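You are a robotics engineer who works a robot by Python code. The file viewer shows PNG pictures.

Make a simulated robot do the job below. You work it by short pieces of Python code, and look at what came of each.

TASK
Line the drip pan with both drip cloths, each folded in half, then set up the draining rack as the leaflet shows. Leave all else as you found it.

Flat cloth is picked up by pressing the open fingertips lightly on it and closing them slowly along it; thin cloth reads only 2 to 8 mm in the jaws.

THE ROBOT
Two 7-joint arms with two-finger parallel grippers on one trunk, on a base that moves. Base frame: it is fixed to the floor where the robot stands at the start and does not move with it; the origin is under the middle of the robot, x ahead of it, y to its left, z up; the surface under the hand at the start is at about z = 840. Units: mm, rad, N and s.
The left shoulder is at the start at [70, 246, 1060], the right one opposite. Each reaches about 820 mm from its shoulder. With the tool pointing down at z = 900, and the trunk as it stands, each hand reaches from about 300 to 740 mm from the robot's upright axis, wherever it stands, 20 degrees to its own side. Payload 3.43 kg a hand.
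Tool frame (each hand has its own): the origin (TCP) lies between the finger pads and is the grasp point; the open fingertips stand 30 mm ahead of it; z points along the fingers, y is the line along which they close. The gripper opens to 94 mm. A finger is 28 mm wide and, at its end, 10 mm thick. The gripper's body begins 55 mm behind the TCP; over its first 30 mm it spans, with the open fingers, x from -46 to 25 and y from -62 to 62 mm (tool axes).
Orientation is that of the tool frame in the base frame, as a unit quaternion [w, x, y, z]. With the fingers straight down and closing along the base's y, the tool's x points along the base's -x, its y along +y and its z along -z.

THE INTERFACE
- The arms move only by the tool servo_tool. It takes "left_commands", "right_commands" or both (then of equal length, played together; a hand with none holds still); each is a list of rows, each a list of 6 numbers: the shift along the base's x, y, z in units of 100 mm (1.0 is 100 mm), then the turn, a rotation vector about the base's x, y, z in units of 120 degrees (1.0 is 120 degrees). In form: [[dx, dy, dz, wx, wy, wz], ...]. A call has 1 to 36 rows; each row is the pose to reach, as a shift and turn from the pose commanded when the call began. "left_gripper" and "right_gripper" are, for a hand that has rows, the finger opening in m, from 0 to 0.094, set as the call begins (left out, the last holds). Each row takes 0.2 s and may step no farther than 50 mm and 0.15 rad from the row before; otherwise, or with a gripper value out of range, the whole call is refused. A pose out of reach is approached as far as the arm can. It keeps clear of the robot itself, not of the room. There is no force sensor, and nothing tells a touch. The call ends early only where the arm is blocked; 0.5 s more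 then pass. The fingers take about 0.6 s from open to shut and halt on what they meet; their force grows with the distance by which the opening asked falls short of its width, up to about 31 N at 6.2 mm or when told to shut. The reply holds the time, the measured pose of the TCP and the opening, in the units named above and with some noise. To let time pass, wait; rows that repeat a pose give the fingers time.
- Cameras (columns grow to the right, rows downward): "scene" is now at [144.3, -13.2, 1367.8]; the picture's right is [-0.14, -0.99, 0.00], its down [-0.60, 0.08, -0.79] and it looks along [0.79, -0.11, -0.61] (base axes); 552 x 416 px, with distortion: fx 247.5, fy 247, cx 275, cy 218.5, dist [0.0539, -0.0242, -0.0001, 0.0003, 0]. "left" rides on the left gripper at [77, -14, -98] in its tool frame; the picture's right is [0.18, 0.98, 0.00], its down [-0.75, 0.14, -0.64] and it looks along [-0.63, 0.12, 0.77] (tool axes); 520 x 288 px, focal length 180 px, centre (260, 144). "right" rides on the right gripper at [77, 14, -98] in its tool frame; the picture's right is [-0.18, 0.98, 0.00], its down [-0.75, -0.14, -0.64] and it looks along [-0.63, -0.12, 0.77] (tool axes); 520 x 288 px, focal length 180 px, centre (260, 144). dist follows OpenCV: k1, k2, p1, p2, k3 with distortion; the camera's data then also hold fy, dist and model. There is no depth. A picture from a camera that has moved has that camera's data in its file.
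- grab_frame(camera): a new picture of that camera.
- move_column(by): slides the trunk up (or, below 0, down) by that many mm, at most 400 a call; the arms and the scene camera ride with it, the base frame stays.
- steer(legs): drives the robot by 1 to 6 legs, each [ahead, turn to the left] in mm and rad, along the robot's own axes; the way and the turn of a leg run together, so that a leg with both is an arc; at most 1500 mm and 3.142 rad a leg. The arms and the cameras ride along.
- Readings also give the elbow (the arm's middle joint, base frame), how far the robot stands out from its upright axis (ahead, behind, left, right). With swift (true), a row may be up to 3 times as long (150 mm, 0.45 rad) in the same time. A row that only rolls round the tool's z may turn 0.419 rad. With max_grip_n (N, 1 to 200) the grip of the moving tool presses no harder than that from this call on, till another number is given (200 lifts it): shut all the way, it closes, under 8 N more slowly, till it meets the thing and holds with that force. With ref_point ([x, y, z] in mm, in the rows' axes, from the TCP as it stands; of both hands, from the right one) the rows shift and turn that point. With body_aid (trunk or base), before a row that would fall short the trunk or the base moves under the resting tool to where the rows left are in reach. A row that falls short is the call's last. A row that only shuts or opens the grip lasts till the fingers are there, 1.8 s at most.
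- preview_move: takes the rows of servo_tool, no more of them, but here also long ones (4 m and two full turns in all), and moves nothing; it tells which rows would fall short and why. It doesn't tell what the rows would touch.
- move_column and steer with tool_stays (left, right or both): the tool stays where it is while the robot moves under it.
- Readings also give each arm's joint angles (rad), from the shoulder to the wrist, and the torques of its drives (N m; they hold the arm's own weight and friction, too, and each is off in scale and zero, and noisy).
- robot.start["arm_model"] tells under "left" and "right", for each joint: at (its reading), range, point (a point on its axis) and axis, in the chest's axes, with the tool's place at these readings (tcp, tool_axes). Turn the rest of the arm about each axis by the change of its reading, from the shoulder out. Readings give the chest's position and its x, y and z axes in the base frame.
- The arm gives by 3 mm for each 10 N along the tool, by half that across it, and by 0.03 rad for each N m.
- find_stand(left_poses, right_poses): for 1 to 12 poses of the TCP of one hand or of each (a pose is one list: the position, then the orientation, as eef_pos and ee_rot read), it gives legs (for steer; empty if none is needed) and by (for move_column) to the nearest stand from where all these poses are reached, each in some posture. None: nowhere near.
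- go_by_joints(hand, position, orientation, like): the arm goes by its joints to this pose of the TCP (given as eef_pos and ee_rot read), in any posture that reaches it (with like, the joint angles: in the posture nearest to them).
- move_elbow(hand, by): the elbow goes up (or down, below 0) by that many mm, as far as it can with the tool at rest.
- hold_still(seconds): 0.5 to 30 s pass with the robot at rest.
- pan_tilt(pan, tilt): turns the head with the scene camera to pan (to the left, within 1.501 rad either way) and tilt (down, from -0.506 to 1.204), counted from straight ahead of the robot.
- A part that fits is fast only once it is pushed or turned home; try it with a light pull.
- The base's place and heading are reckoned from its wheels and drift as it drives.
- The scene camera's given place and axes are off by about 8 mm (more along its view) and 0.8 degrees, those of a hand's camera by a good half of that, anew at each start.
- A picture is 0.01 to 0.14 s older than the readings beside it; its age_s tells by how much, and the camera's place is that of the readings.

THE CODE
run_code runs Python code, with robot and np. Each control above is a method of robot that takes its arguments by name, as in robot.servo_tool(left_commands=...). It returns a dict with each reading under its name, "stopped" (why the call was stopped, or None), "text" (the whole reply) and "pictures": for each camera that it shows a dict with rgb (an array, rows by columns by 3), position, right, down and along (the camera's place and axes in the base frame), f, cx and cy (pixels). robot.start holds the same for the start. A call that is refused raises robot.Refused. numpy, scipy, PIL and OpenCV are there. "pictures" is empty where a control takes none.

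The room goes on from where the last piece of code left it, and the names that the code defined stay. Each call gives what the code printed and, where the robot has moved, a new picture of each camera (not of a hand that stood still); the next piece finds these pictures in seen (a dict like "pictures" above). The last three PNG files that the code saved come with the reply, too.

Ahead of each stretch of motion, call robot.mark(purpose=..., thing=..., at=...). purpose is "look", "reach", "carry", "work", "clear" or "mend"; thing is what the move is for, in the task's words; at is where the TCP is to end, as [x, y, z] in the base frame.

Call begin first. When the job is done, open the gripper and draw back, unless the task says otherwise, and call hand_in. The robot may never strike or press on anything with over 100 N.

Request:
begin()

```text
The code runs in /workdir/runs/start0.
time: 0.0
left_eef_pos: [457.3, 367.8, 1107.7]
left_ee_rot: [0.001, -0.001, 1.0, 0.0]
left_finger_gap: 93.9
left_joint angles: [2.96, -0.058, -0.387, 1.637, 0.609, -1.623, 0.086]
left_joint torques: [9.38, -1.89, -1.81, -7.98, 0.04, 0.04, 0.04]
left_elbow: [146.1, 240.6, 1338.7]
right_eef_pos: [549.6, -71.2, 1077.6]
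right_ee_rot: [0.001, 0.001, 1.0, 0.0]
right_finger_gap: 94.1
right_joint angles: [2.325, 0.215, 1.0, 1.182, 1.759, 1.915, -3.011]
right_joint torques: [16.53, 2.23, 3.94, -4.82, 0.08, 0.0, 0.07]
right_elbow: [291.3, -284.3, 1245.5]
trunk travel left (down, up): [-640.0, 200.0]
robot x, y, heading: [-4.2, -1.5, 0.001]
stands out: [603.0, 272.0, 429.0, 363.0]
chest position: [-0.3, 0.3, 1059.2]
chest axes: [[1.0, 0.0, -0.0001], [0.0, 1.0, -0.0001], [0.0001, 0.0001, 1.0]]
head pan, tilt: [-0.14, 0.653]
at 0 s; pictures: scene, right, left
```

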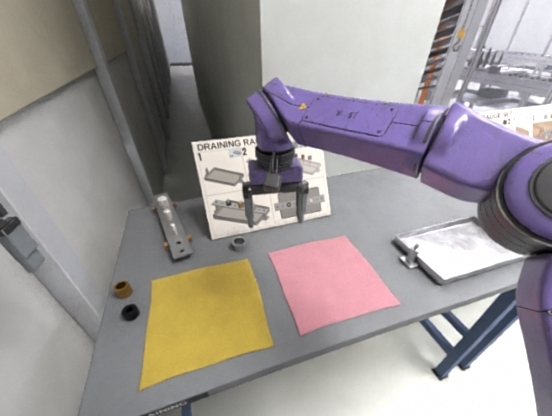

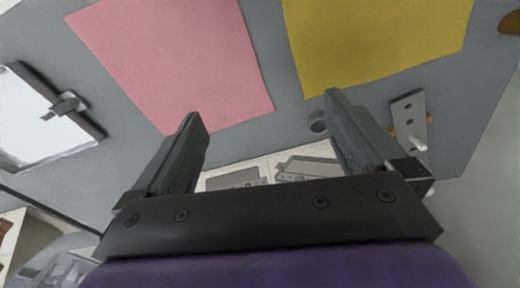

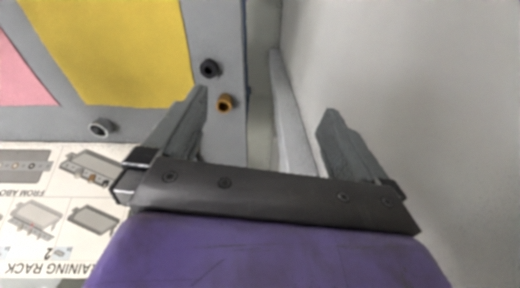

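```python
from PIL import Image
import cv2, json
print(robot.start.keys())
P=robot.start['pictures']
for k,v in P.items():
    print(k,{a:(b if a!='rgb' else b.shape) for a,b in v.items()})
def save(img,name,s=2,box=None):
    im=Image.fromarray(np.asarray(img).astype(np.uint8))
    if box: im=im.crop(box)
    im=im.resize((int(im.width*s),int(im.height*s)),Image.BICUBIC); im.save(name)
save(P['scene']['rgb'],'a.png',2.5)
save(P['scene']['rgb'],'b.png',6,(180,120,350,260))
print(robot.start['arm_model'])
```

```text
dict_keys(['stopped', 'text', 'time', 'left_eef_pos', 'left_ee_rot', 'left_finger_gap', 'left_joint angles', 'left_joint torques', 'left_elbow', 'right_eef_pos', 'right_ee_rot', 'right_finger_gap', 'right_joint angles', 'right_joint torques', 'right_elbow', 'trunk travel left (down, up)', 'robot x, y, heading', 'stands out', 'chest position', 'chest axes', 'head pan, tilt', 'pictures', 'arm_model'])
scene {'position': array([ 144.3,  -13.2, 1367.8]), 'right': array([-1.394e-01, -9.902e-01,  1.000e-04]), 'down': array([-0.6022,  0.0847, -0.7938]), 'along': array([ 0.7861, -0.1107, -0.6082]), 'f': 247.5, 'cx': 275.0, 'cy': 218.5, 'fy': 247.0, 'dist': array([ 0.0539, -0.0242, -0.0001,  0.0003,  0.    ]), 'model': 'radial', 'age_s': 0.037, 'rgb': (416, 552, 3)}
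right {'position': array([ 472.5,  -56.3, 1176.5]), 'right': array([ 1.856e-01,  9.826e-01, -6.000e-04]), 'down': array([ 0.7537, -0.142 ,  0.6417]), 'along': array([ 0.6305, -0.1196, -0.7669]), 'f': 180.5, 'cx': 260.0, 'cy': 144.0, 'age_s': 0.038, 'rgb': (288, 520, 3)}
left {'position': array([ 380.5,  352.2, 1204.9]), 'right': array([-1.834e-01,  9.830e-01,  7.000e-04]), 'down': array([0.7541, 0.1402, 0.6416]), 'along': array([ 0.6306,  0.1182, -0.767 ]), 'f': 180.5, 'cx': 260.0, 'cy': 144.0, 'age_s': 0.017, 'rgb': (288, 520, 3)}
{'left': {'at': [2.96008, -0.05707, -0.38799, 1.63677, 0.60877, -1.62385, 0.08535], 'range': [[-1.15192, 2.96706], [-0.40143, 2.56563], [-2.56563, 2.56563], [0.03491, 2.51327], [-2.86234, 2.86234], [-2.86234, 2.86234], [-3.00197, 3.00197]], 'point': [[69.8, 177.0, 0.1], [69.8, 246.2, 0.1], [85.5, 241.2, 85.4], [149.1, 240.9, 280.1], [252.6, 280.7, 286.4], [457.4, 367.3, 238.6], [457.4, 367.3, 183.6]], 'axis': [[0.0, -1.0, -0.0001], [-0.9836, 0.0, 0.1804], [-0.1801, 0.0572, -0.982], [-0.3626, 0.9241, 0.1203], [-0.9005, -0.3807, 0.2101], [-0.0739, -0.8628, 0.5002], [-0.0003, 0.0, 1.0]], 'slides': [False, False, False, False, False, False, False], 'tcp': [457.5, 367.2, 48.6], 'tool_axes': [[-1.0, 0.0, -0.0003], [0.0, 1.0, 0.0], [0.0003, 0.0, -1.0]]}, 'right': {'at': [2.32513, 0.21433, 0.99972, 1.18176, 1.75999, 1.91375, -3.00982], 'range': [[-1.15192, 2.96706], [-0.40143, 2.56563], [-2.56563, 2.56563], [0.03491, 2.51327], [-2.86234, 2.86234], [-2.86234, 2.86234], [-3.00197, 3.00197]], 'point': [[69.8, -177.1, 0.1], [69.8, -246.3, 0.1], [131.7, -264.8, 58.2], [290.8, -283.5, 185.8], [383.2, -225.9, 207.5], [550.0, -71.2, 208.1], [550.1, -71.2, 153.1]], 'axis': [[0.0, -1.0, -0.0001], [0.6849, 0.0, -0.7287], [0.712, -0.2127, 0.6692], [-0.4924, 0.5281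, 0.6918], [0.7332, 0.68, 0.0028], [-0.1122, 0.8587, -0.5], [0.0009, 0.0003, -1.0]], 'slides': [False, False, False, False, False, False, False], 'tcp': [550.2, -71.2, 18.1], 'tool_axes': [[-1.0, 0.0012, -0.0009], [0.0012, 1.0, 0.0003], [0.0009, 0.0003, -1.0]]}}
at 0 s; pictures: a.png, b.png
```

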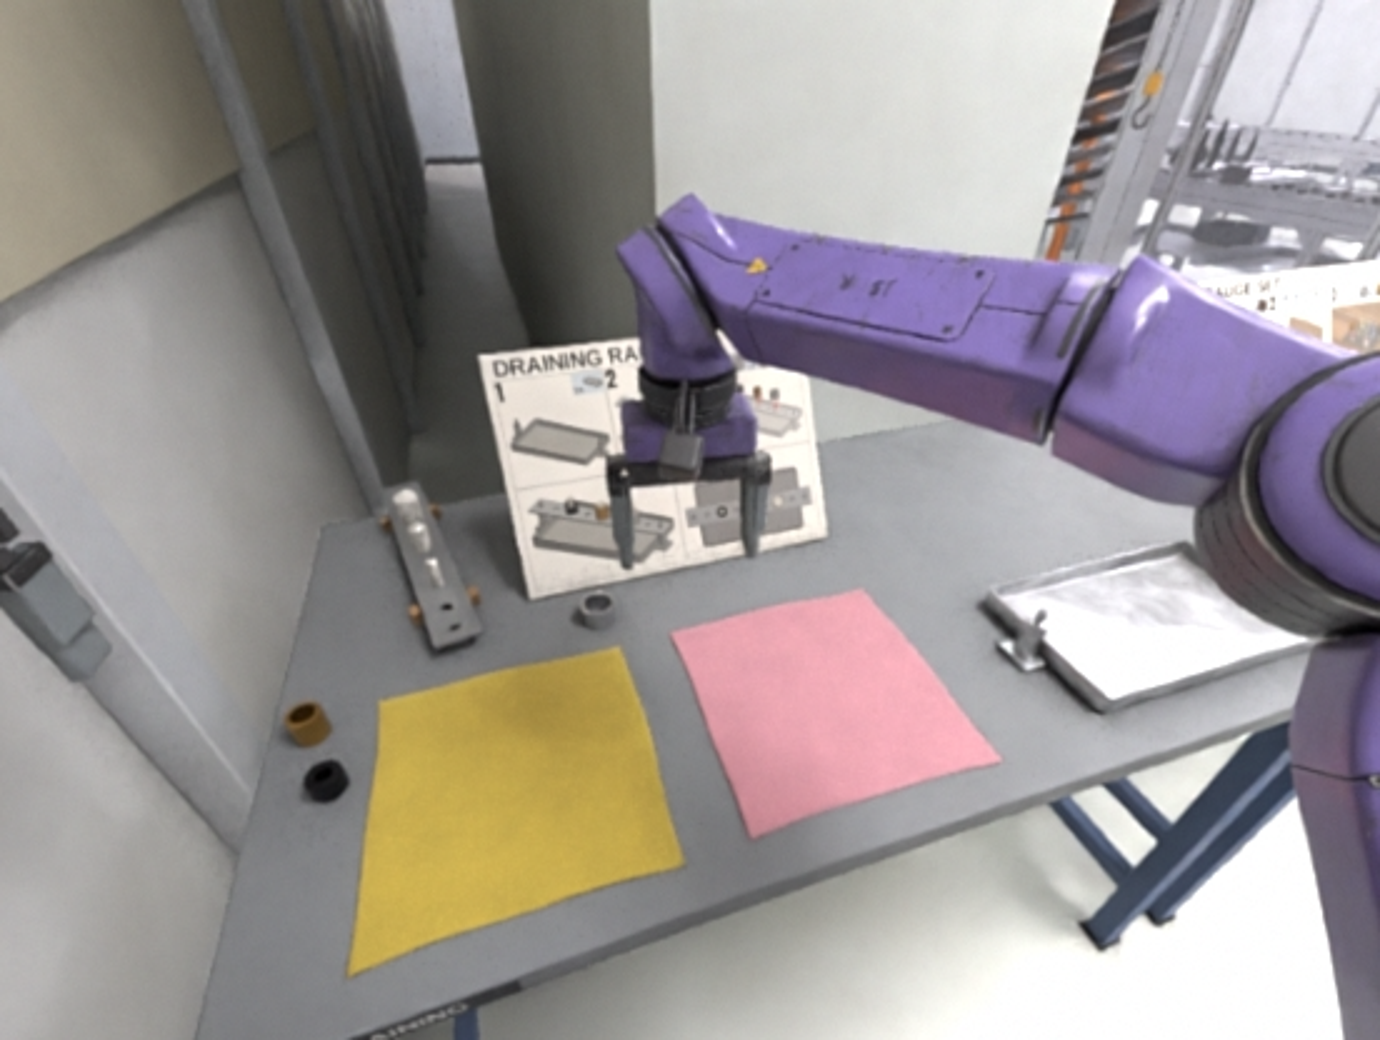

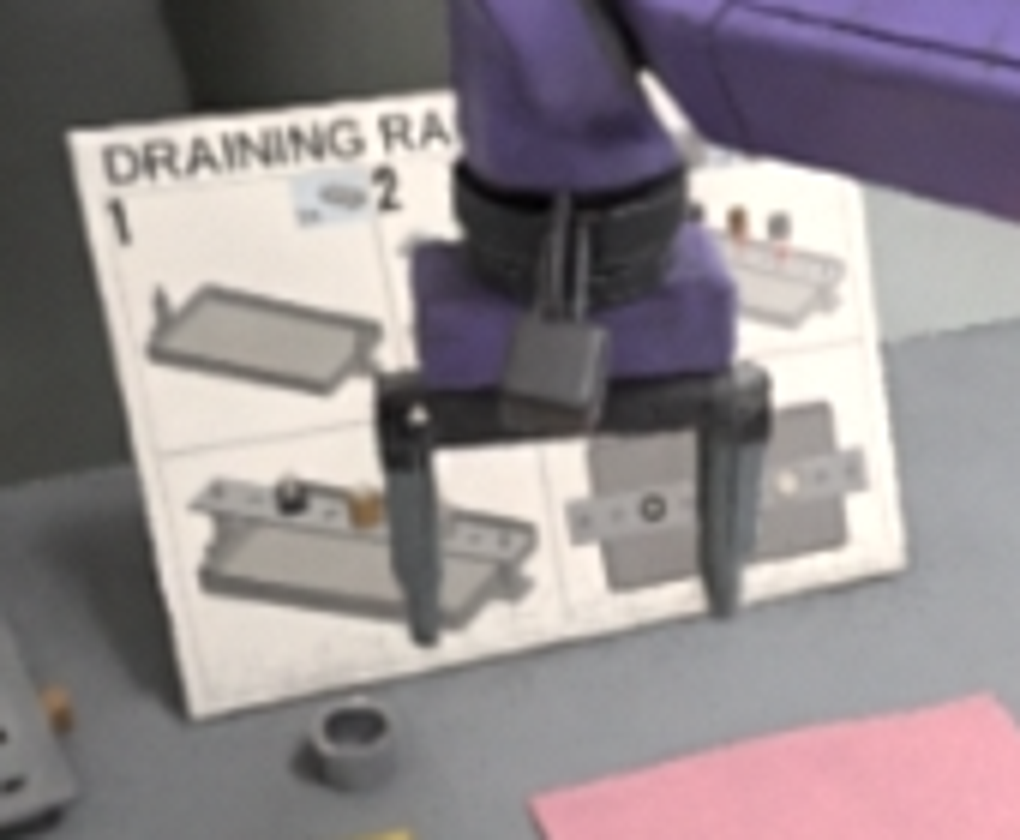

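```python
from scipy.spatial.transform import Rotation as R
def ray(p,u,v):
    if 'dist' in p and p.get('dist') is not None:
        K=np.array([[p['f'],0,p['cx']],[0,p.get('fy',p['f']),p['cy']],[0,0,1]])
        x,y=cv2.undistortPoints(np.array([[[u,v]]],float),K,np.array(p['dist']))[0,0]
    else:
        x=(u-p['cx'])/p['f'];y=(v-p['cy'])/p['f']
    d=x*np.array(p['right'])+y*np.array(p['down'])+np.array(p['along'])
    return d/np.linalg.norm(d)
def onz(p,u,v,z=840):
    d=ray(p,u,v);o=np.array(p['position']);return o+d*(z-o[2])/d[2]
def proj(p,X):
    X=np.atleast_2d(np.array(X,float))-np.array(p['position'])
    c=np.stack([X@np.array(p['right']),X@np.array(p['down']),X@np.array(p['along'])],1)
    K=np.array([[p['f'],0,p['cx']],[0,p.get('fy',p['f']),p['cy']],[0,0,1]])
    d=np.array(p['dist']) if p.get('dist') is not None else np.zeros(5)
    return cv2.projectPoints(c,np.zeros(3),np.zeros(3),K,d)[0][:,0]
def tri(obs):
    A=np.zeros((3,3));b=np.zeros(3)
    for p,u,v in obs:
        d=ray(p,u,v);M=np.eye(3)-np.outer(d,d);A+=M;b+=M@np.array(p['position'])
    X=np.linalg.solve(A,b)
    return X,[np.round(proj(p,X)[0]-[u,v],1) for p,u,v in obs]
np.set_printoptions(precision=1,suppress=True,linewidth=150)
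S=P['scene']
for n,(u,v) in dict(y1=(381,701),y2=(620,648),y3=(684,864),y4=(348,975),p1=(671,633),p2=(862,589),p3=(1000,762),p4=(752,838),
   pan1=(990,600),pan2=(1103,712),pan3=(1182,548),post=(1022,660),org=(310,735),blk=(326,790),gry=(598,620),r1=(435,652),r2=(480,637),r3=(385,495),
   l1=(528,600),l2=(829,538),t1=(325,523),t2=(200,1030),t3=(1100,765)).items():
    print(n,onz(S,u/2.5,v/2.5))
save(P['right']['rgb'],'a.png',2.5);save(P['left']['rgb'],'b.png',2.5)
save(P['scene']['rgb'],'c.png',8,(100,180,260,330))
```

```text
y1 [607.  245.4 840. ]
y2 [646.   -5.3 840. ]
y3 [395.1 -45.6 840. ]
y4 [353.1 206.3 840. ]
p1 [661.6 -66.3 840. ]
p2 [ 706. -318.  840.]
p3 [ 449.8 -356.7  840. ]
p4 [ 408.6 -106.5  840. ]
pan1 [ 664.7 -467.1  840. ]
pan2 [ 490.8 -491.   840. ]
pan3 [ 728.6 -776.6  840. ]
post [ 567.1 -450.1  840. ]
org [573.9 303.4 840. ]
blk [509.1 269.  840. ]
gry [695.8  18.6 840. ]
r1 [670.2 202.9 840. ]
r2 [687.  155.6 840. ]
r3 [1021.7  337.7  840. ]
l1 [744.3 104.5 840. ]
l2 [ 817.6 -311.4  840. ]
t1 [954.8 404.2 840. ]
t2 [333.4 296.7 840. ]
t3 [ 435.1 -447.5  840. ]
at 0 s; pictures: a.png, b.png, c.png
```

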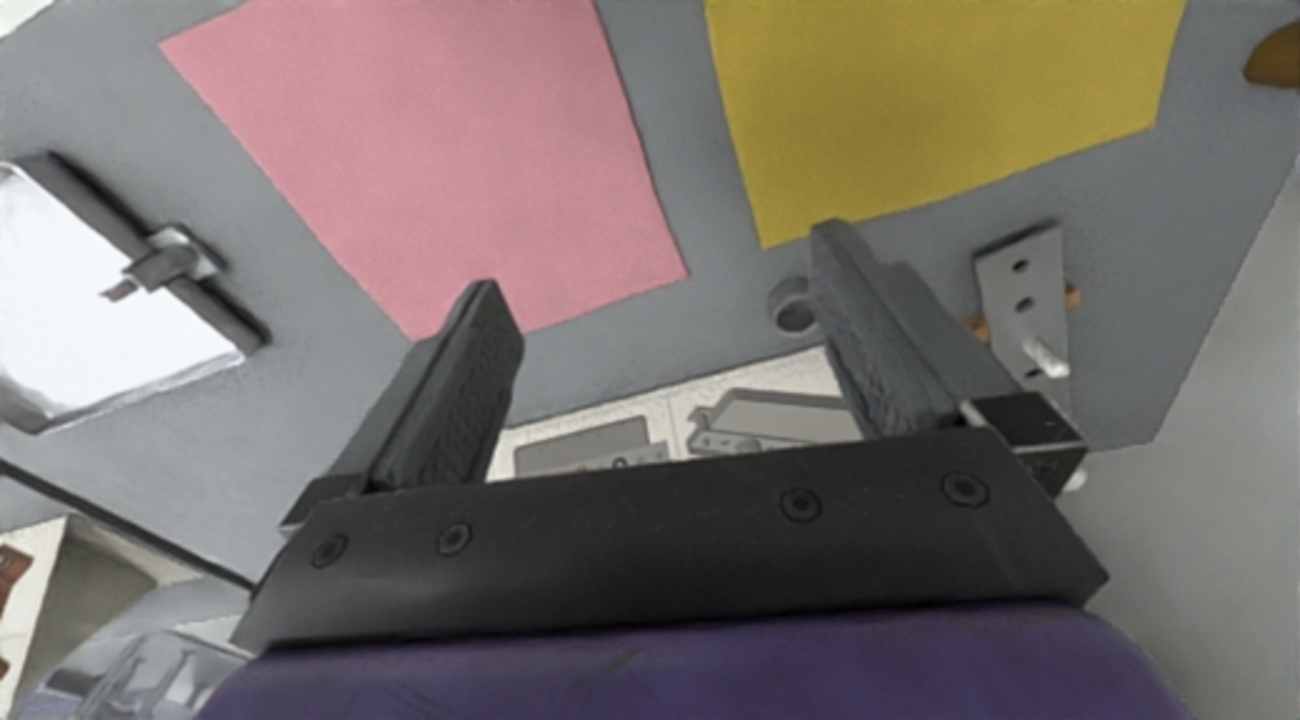

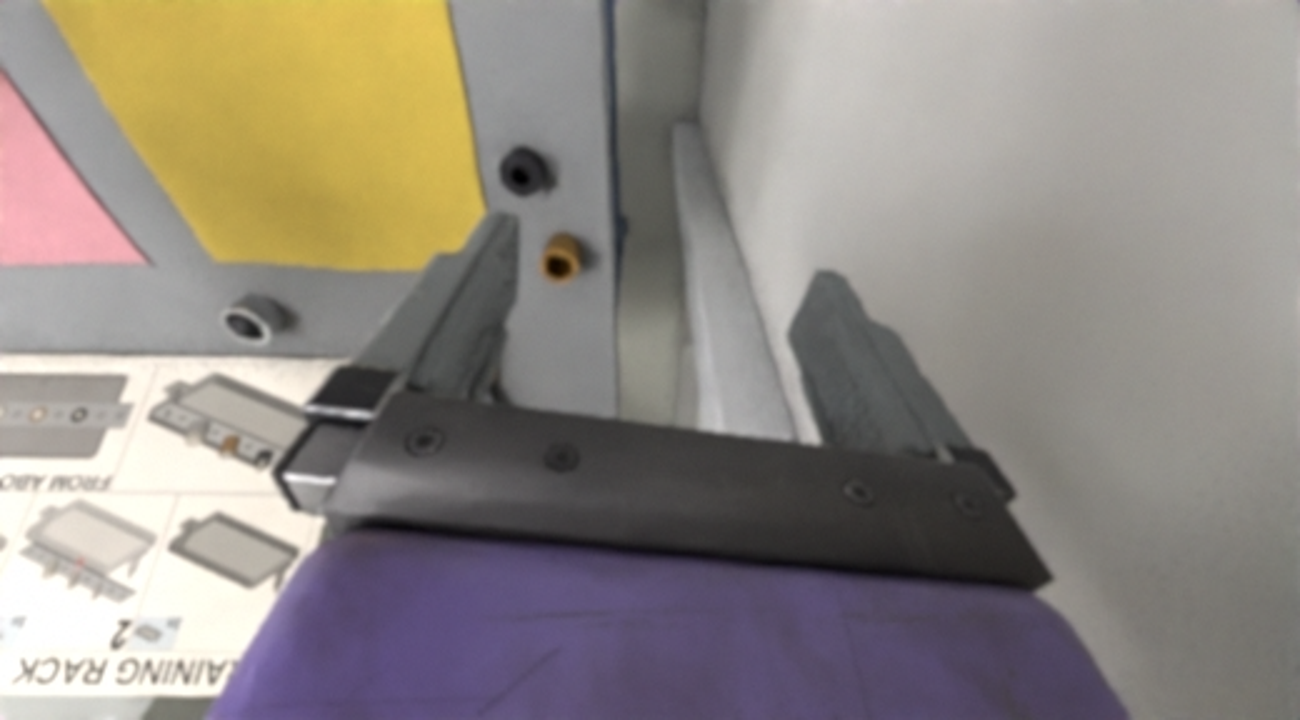

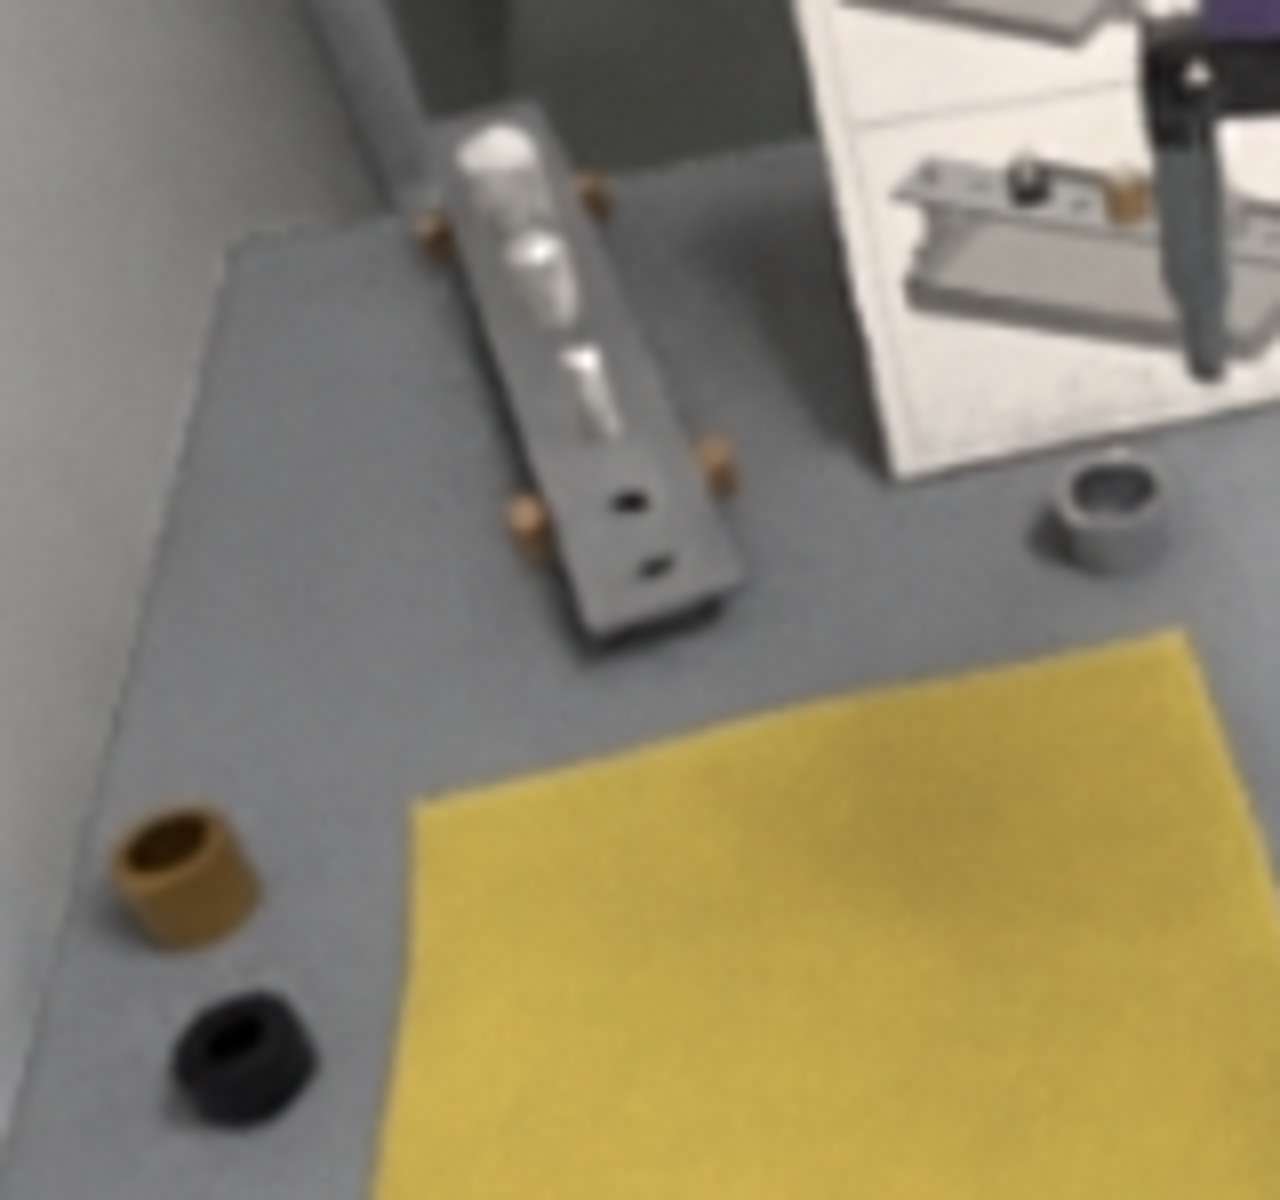

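```python
Rr=P['right'];L=P['left']
def t(*o): 
    X,r=tri([(p,u/2.5-0.3,v/2.5-0.3) for p,u,v in o]);print(X,r,[onz(p,u/2.5-.3,v/2.5-.3) for p,u,v in o])
t((S,671,633),(Rr,691,275),(L,152,264))
t((S,1000,762),(Rr,158,45))
t((S,620,648),(Rr,763,250),(L,215,260))
t((S,381,701),(Rr,1155,126))
t((S,597,604),(Rr,797,314),(L,247,323))
t((S,302,715),(L,559,265))
t((S,320,774),(L,520,173))
t((S,454,628),(Rr,1020,266))
t((S,446,607),(Rr,1024,303))
t((S,1042,610),(Rr,103,296))
AM=robot.start['arm_model']
def fk(h,q,full=False):
    m=AM[h];T=np.eye(4);pts=[]
    for i in range(7):
        a=np.array(m['axis'][i]);a=a/np.linalg.norm(a);p=np.array(m['point'][i])
        pts.append(T[:3,:3]@p+T[:3,3])
        Ri=R.from_rotvec(a*(q[i]-m['at'][i])).as_matrix();Ti=np.eye(4);Ti[:3,:3]=Ri;Ti[:3,3]=p-Ri@p;T=T@Ti
    pos=T[:3,:3]@np.array(m['tcp'])+T[:3,3];Rm=T[:3,:3]@np.array(m['tool_axes']).T
    return (pos,Rm,np.array(pts)) if full else (pos,Rm)
for h in('left','right'):print(fk(h,robot.start[h+'_joint angles']))
```

```text
[663.5 -61.8 834.1] [array([-1.3,  1.4]), array([-1.9, -1. ]), array([-0.7,  2.7])] [array([663. , -65.6, 840. ]), array([663.2, -58.2, 840. ]), array([651.2, -50.2, 840. ])]
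[ 445.6 -350.9  848.8] [array([ 0. , -0.1]), array([ 0.1, -0. ])] [array([ 450.6, -356.5,  840. ]), array([ 444.9, -359. ,  840. ])]
[648.   -1.1 836.1] [array([-1.1,  0.9]), array([-1.9, -2.2]), array([-0.4,  3.1])] [array([647.3,  -4.5, 840. ]), array([651.5,   1.8, 840. ]), array([636.6,   6.8, 840. ])]
[597.2 241.5 858.7] [array([-1.2, -1.5]), array([-2.8, -1.9])] [array([608.2, 246.4, 840. ]), array([608.7, 265.2, 840. ])]
[699.1  21.5 859.8] [array([-0.9,  1.2]), array([-1.6, -2.1]), array([-0.9,  3.5])] [array([726.1,  20.1, 840. ]), array([719.8,  29.9, 840. ]), array([705.6,   8.7, 840. ])]
[579.1 308.  860. ] [array([-0.8,  1.8]), array([-0.9,  1.8])] [array([601.6, 320.6, 840. ]), array([585.7, 307.2, 840. ])]
[511.1 273.4 854.8] [array([-1.4,  2.5]), array([-1.4,  2.6])] [array([528. , 280.6, 840. ]), array([511. , 272.8, 840. ])]
[677.9 179.3 873.4] [array([-0.9, -1.3]), array([-1.8, -1.7])] [array([708.1, 188.8, 840. ]), array([705.3, 210.1, 840. ])]
[712.7 192.7 874.6] [array([-0.6, -1.1]), array([-1.4, -1.5])] [array([747.2, 204.3, 840. ]), array([744.8, 225.5, 840. ])]
[ 560.4 -437.3  924.4] [array([-0.2,  0.3]), array([-0.4,  0.5])] [array([ 640.8, -519.3,  840. ]), array([ 589. , -562.8,  840. ])]
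(array([457.7, 366.7,  48.6]), array([[-1., -0.,  0.],
       [-0.,  1.,  0.],
       [-0.,  0., -1.]]))
(array([550.1, -71.5,  18.1]), array([[-1.,  0.,  0.],
       [ 0.,  1., -0.],
       [-0., -0., -1.]]))
at 0 s; pictures: none, as the robot has not moved
```

```python
from scipy.spatial.transform import Slerp
from scipy.interpolate import PchipInterpolator
def Q(q): return R.from_quat([q[1],q[2],q[3],q[0]])
def toq(r): q=r.as_quat();return [float(q[3]),float(q[0]),float(q[1]),float(q[2])]
DOWN=R.from_matrix(np.diag([-1,1,-1.]))
def ori(yaw,tilt=0,tdir=0):
    # yaw deg about z; tilt deg: fingers lean toward azimuth tdir (deg)
    r=R.from_euler('z',yaw,degrees=True)*DOWN
    a=np.radians(tdir);ax=np.array([np.sin(a),-np.cos(a),0])
    return R.from_rotvec(ax*np.radians(tilt))*r
ST=dict(robot.start);CMD={}
def sync(r=None,hands=('left','right')):
    r=r or ST
    for h in hands: CMD[h]=(np.array(r[h+'_eef_pos'],float),Q(r[h+'_ee_rot']))
CMD['left']=(np.array(ST['left_eef_pos']),Q(ST['left_ee_rot']));CMD['right']=(np.array(ST['right_eef_pos']),Q(ST['right_ee_rot']))
LOG=[]
def upd(r,show=True):
    for k,v in r.items():
        if k not in('pictures',): ST[k]=v
    LOG.append(r)
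    if show:
        print('t',r.get('time'),'stopped',r.get('stopped'),'base',r.get('robot x, y, heading'),'chest',r.get('chest position'))
        for h in('left','right'):
            print(' ',h,r[h+'_eef_pos'],r[h+'_ee_rot'],'gap',r[h+'_finger_gap'],'q',r[h+'_joint angles'],'elb',r[h+'_elbow'])
    return r
def path(h,wps,ns,ease=True):
    # wps: list of (pos,rot); ns: rows for each leg -> list of poses
    p0,r0=CMD[h];ps=[p0]+[np.array(w[0],float) for w in wps];rs=[r0]+[w[1] for w in wps]
    ts=np.concatenate([[0],np.cumsum(ns)]).astype(float);tt=np.arange(1,ts[-1]+1)
    if ease:
        N=ts[-1];s=tt/N;tt=N*(s-0.5*np.sin(2*np.pi*s)/(2*np.pi)*(1 if len(wps)==1 else 0));tt=np.clip(tt,0,N)
    pp=PchipInterpolator(ts,np.array(ps))(tt);rr=Slerp(ts,R.concatenate(rs))(tt)
    return [(pp[i],rr[i]) for i in range(len(tt))]
def rows(h,poses):
    p0,r0=CMD[h]
    return [[float(x) for x in np.concatenate([(p-p0)/100,(r*r0.inv()).as_rotvec()/np.radians(120)])] for p,r in poses]
def steps(h,poses):
    a=[CMD[h]]+poses
    return max(np.linalg.norm(a[i+1][0]-a[i][0]) for i in range(len(poses))),max((a[i+1][1]*a[i][1].inv()).magnitude() for i in range(len(poses)))
def go(left=None,right=None,gl=None,gr=None,prev=False,show=True,**kw):
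    a={}
    for h,ps,g in(('left',left,gl),('right',right,gr)):
        if ps is not None:
            a[h+'_commands']=rows(h,ps)
            if prev: print(h,'max step',np.round(steps(h,ps),3).tolist())
            if g is not None and not prev:a[h+'_gripper']=g/1000
    if prev:
        r=robot.preview_move(**a);print(r['text']);return r
    r=robot.servo_tool(**a,**kw);upd(r,show)
    for h,ps in(('left',left),('right',right)):
        if ps is not None: CMD[h]=ps[-1]
    if r['stopped']: print(r['text']);sync(r)
    return r
def u(a): a=np.radians(a);return np.array([np.cos(a),np.sin(a),0])
Z=np.array([0,0,1.])
yc=np.array([501,103,0.]);ya=9.2
lp=path('left',[(yc+100*u(ya+90)+930*Z,ori(ya-90))],[15]);rp=path('right',[(yc-100*u(ya+90)+930*Z,ori(ya-90))],[15])
go(lp,rp,prev=True)
robot.mark(purpose='look',thing='drip pan')
r=upd(robot.pan_tilt(pan=-0.85,tilt=0.7))
S1=robot.grab_frame(camera='scene')['pictures']['scene']
save(S1['rgb'],'a.png',2.5)
```

```text
left max step [24.421, 0.141]
right max step [16.855, 0.14]
every row is in reach
t 1.5 stopped None base [-4.2, -1.5, 0.001] chest [-0.3, 0.3, 1059.2]
  left [457.3, 367.8, 1107.7] [0.001, -0.001, 1.0, 0.0] gap 93.9 q [2.96, -0.058, -0.387, 1.637, 0.609, -1.623, 0.086] elb [146.1, 240.6, 1338.7]
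  right [549.6, -71.2, 1077.6] [0.001, 0.001, 1.0, 0.0] gap 94.1 q [2.325, 0.215, 1.0, 1.182, 1.759, 1.915, -3.011] elb [291.3, -284.3, 1245.5]
at 1 s; pictures: scene, a.png
```

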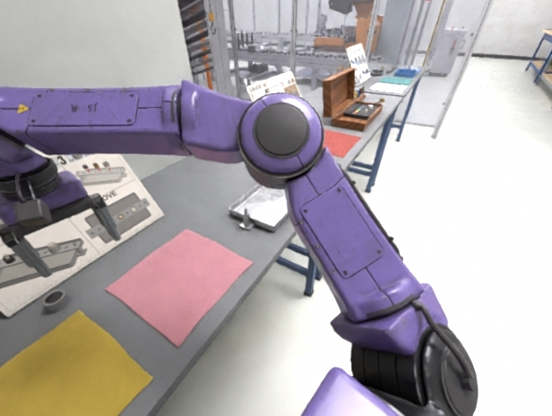

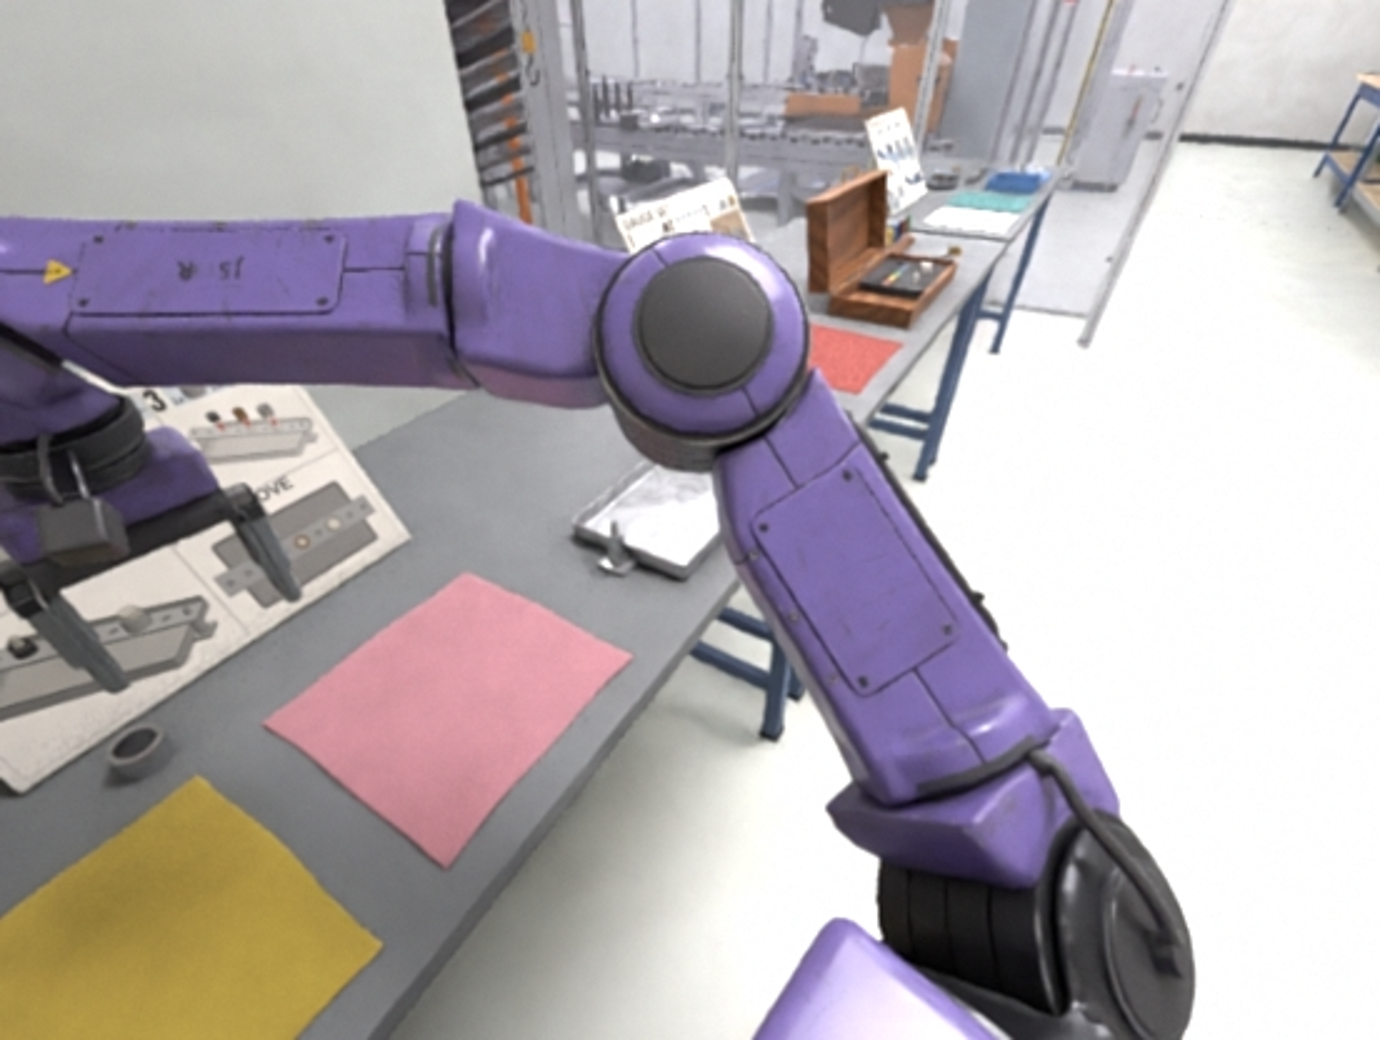

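```python
robot.mark(purpose='reach',thing='yellow drip cloth',at=[float(x) for x in lp[-1][0]])
r=go(lp,rp,gl=46,gr=46)
S2=robot.grab_frame(camera='scene')['pictures']['scene']
r=upd(robot.pan_tilt(pan=-0.1,tilt=0.7),False)
def grab(c,n=1):
    ps=[robot.grab_frame(camera=c)['pictures'][c] for i in range(n)]
    p=dict(ps[-1]);p['rgb']=np.mean([q['rgb'].astype(float) for q in ps],0).round().astype(np.uint8);return p
S3=grab('scene',4);L3=grab('left',3);R3=grab('right',3)
save(S2['rgb'],'a.png',2.5);save(S3['rgb'],'b.png',2.5);save(S3['rgb'],'c.png',8,(190,110,360,240))
```

```text
t 5.0 stopped None base [-4.2, -1.5, 0.001] chest [-0.2, 0.6, 1059.1]
  left [485.6, 200.3, 929.6] [0.0, 0.649, 0.76, -0.001] gap 46.5 q [2.724, 0.016, 0.138, 1.857, 0.182, -1.023, -0.962] elb [213.6, 243.9, 1307.0]
  right [518.3, 4.2, 929.0] [-0.001, 0.648, 0.761, -0.002] gap 45.7 q [2.15, 0.113, 0.984, 1.396, 1.831, 1.492, -1.173] elb [322.6, -255.0, 1203.2]
at 7 s; pictures: scene, right, left, a.png, b.png, c.png
```

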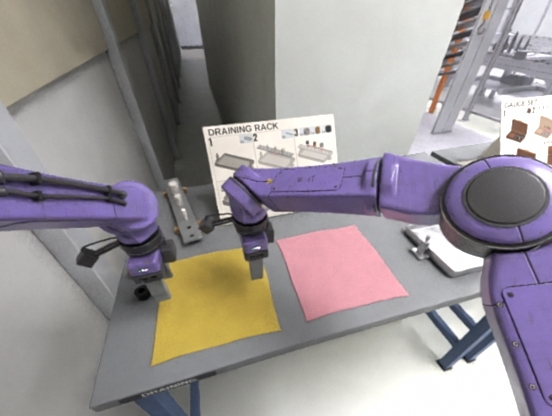

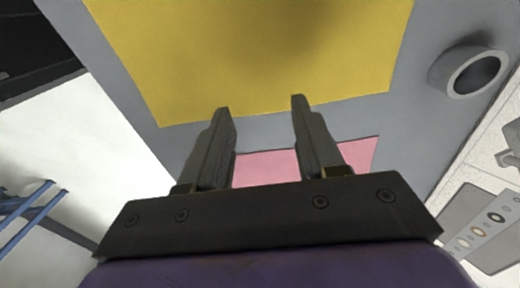

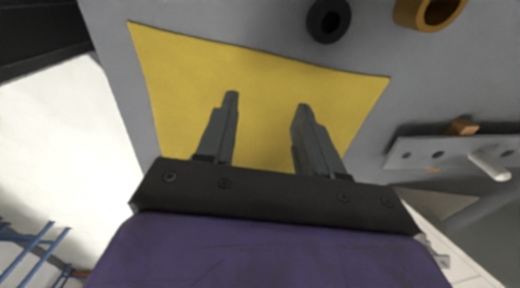

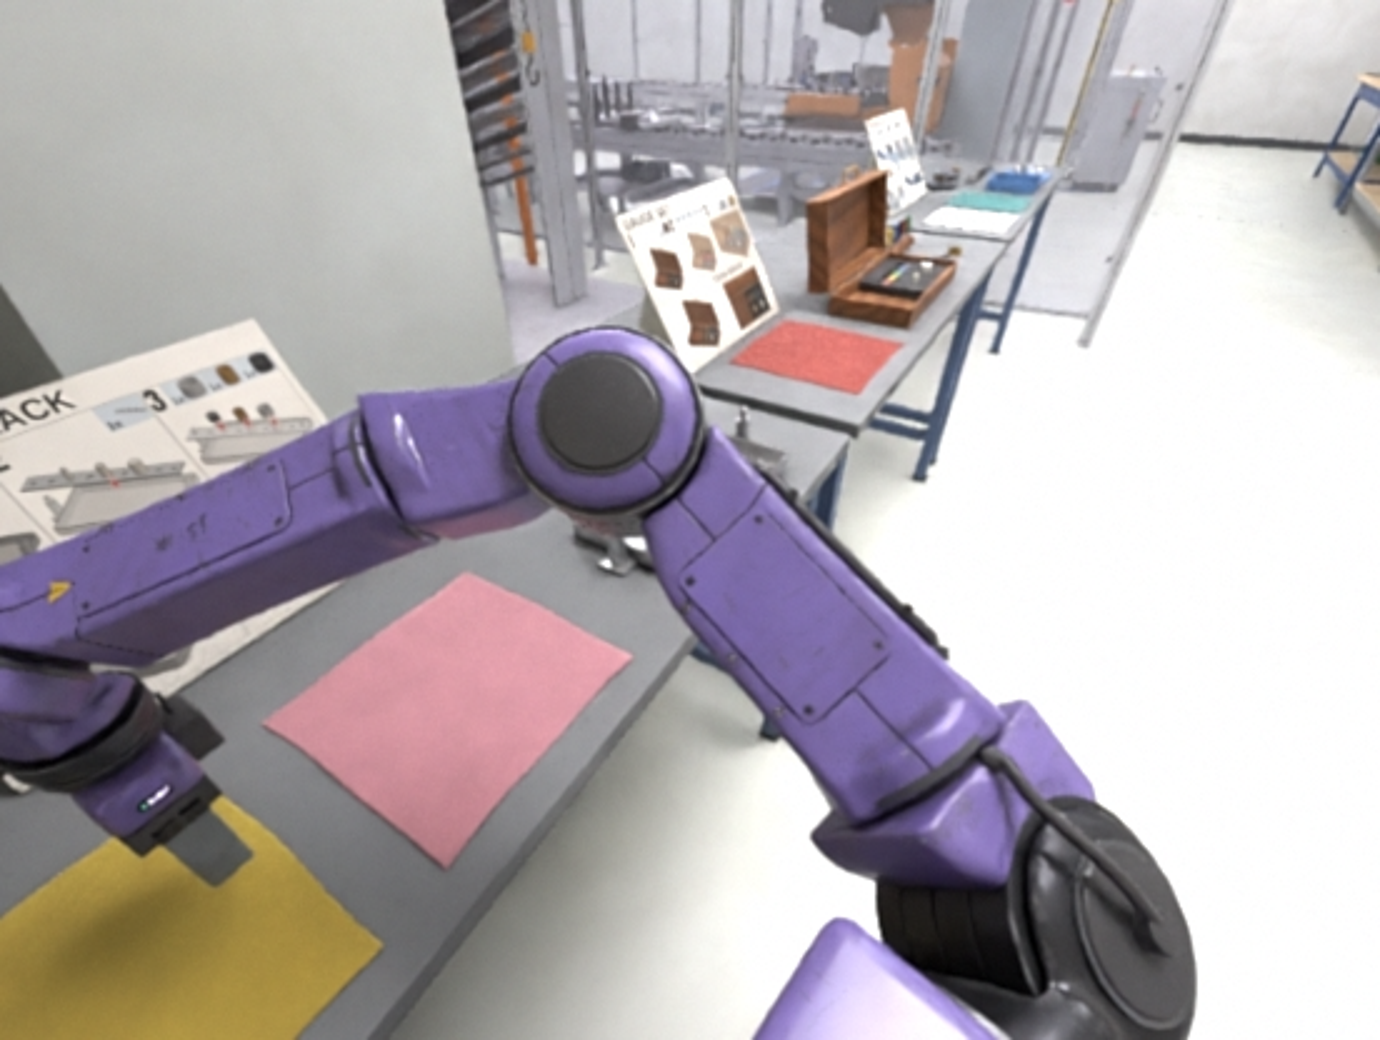

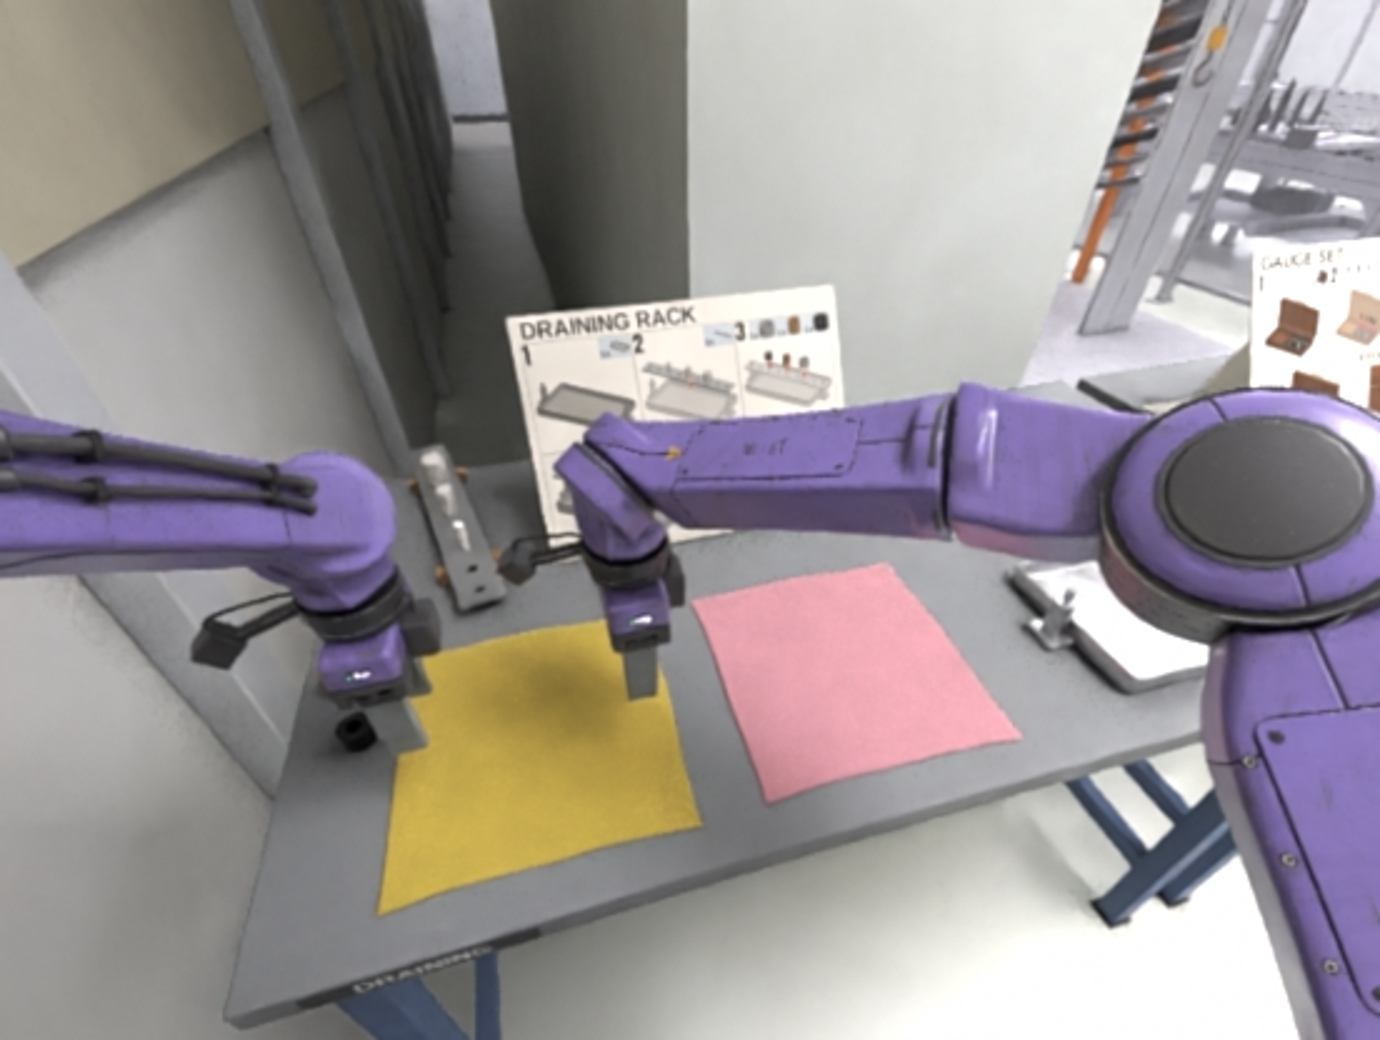

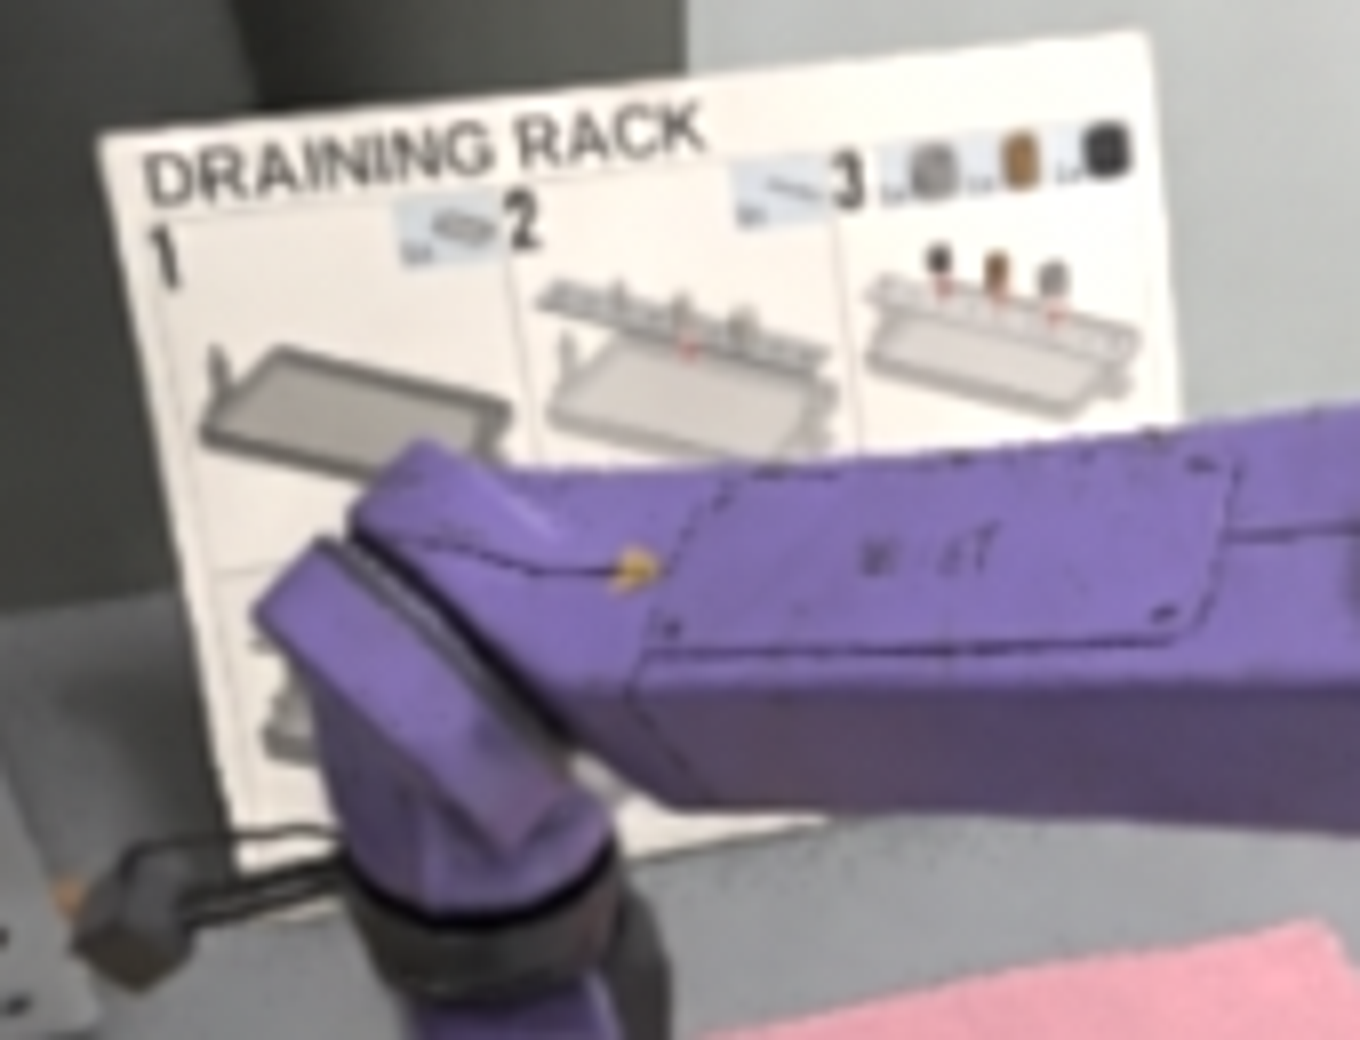

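```python
from PIL import ImageDraw
def subcorner(p,u0,v0,w=4):
    im=cv2.cvtColor(p['rgb'],cv2.COLOR_RGB2LAB).astype(np.float32)
    ch=np.hypot(im[...,1]-128,im[...,2]-128)
    c=np.array([[[u0,v0]]],np.float32)
    cv2.cornerSubPix(ch,c,(w,w),(-1,-1),(3,50,0.01));return c[0,0].astype(float)
def montage(items,name,h=12,s=8,cols=7):
    W=(2*h+1)*s;n=len(items);M=Image.new('RGB',(W*min(cols,n),W*((n+cols-1)//cols)))
    for i,(p,uu,vv,lab) in enumerate(items):
        x0=int(round(uu))-h;y0=int(round(vv))-h
        c=Image.fromarray(p['rgb']).crop((x0,y0,x0+2*h+1,y0+2*h+1)).resize((W,W),Image.BICUBIC);d=ImageDraw.Draw(c)
        x=(uu-x0+.5)*s;y=(vv-y0+.5)*s;d.line([x-5,y,x+5,y],fill=(0,0,255));d.line([x,y-5,x,y+5],fill=(0,0,255));d.text((2,2),lab,fill=(255,0,0))
        M.paste(c,(W*(i%cols),W*(i//cols)))
    M.save(name)
PIC=dict(S=('scene',S),S1=('scene',S1),S3=('scene',S3),R0=('right',Rr),L0=('left',L),R3=('right',R3),L3=('left',L3))
raw=[('S','y1',152,280),('S','y2',248,259),('S','y3',273,345),('S','y4',139,390),('S','p1',268,253),('S','p2',345,235),('S','p3',400,304),('S','p4',300,335),
('S1','y2',79,310),('S1','y3',153,378),('S1','p1',106,289),('S1','p2',187,229),('S1','p3',253,263),('S1','p4',179,347),
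('S3','y3',281,330),('S3','y4',151,365),('S3','p1',277,240),('S3','p2',355,225),('S3','p3',408,295),('S3','p4',307,320),
('R0','p1',276,110),('R0','p3',63,18),('R0','y2',305,100),('R0','y1',462,50),('L0','p1',60,105),('L0','y2',86,104),
('R3','y3',160,127),('R3','y2',388,92),('R3','p1',379,136),('L3','y4',127,20),('L3','y1',390,77)]
OBS=[(a,b,*subcorner(PIC[a][1],c,d)) for a,b,c,d in raw]
montage([(PIC[a][1],c,d,a+b) for a,b,c,d in OBS],'a.png')
save(R3['rgb'],'b.png',2.5);save(L3['rgb'],'c.png',2.5)
```

```text
at 7 s; pictures: a.png, b.png, c.png
```

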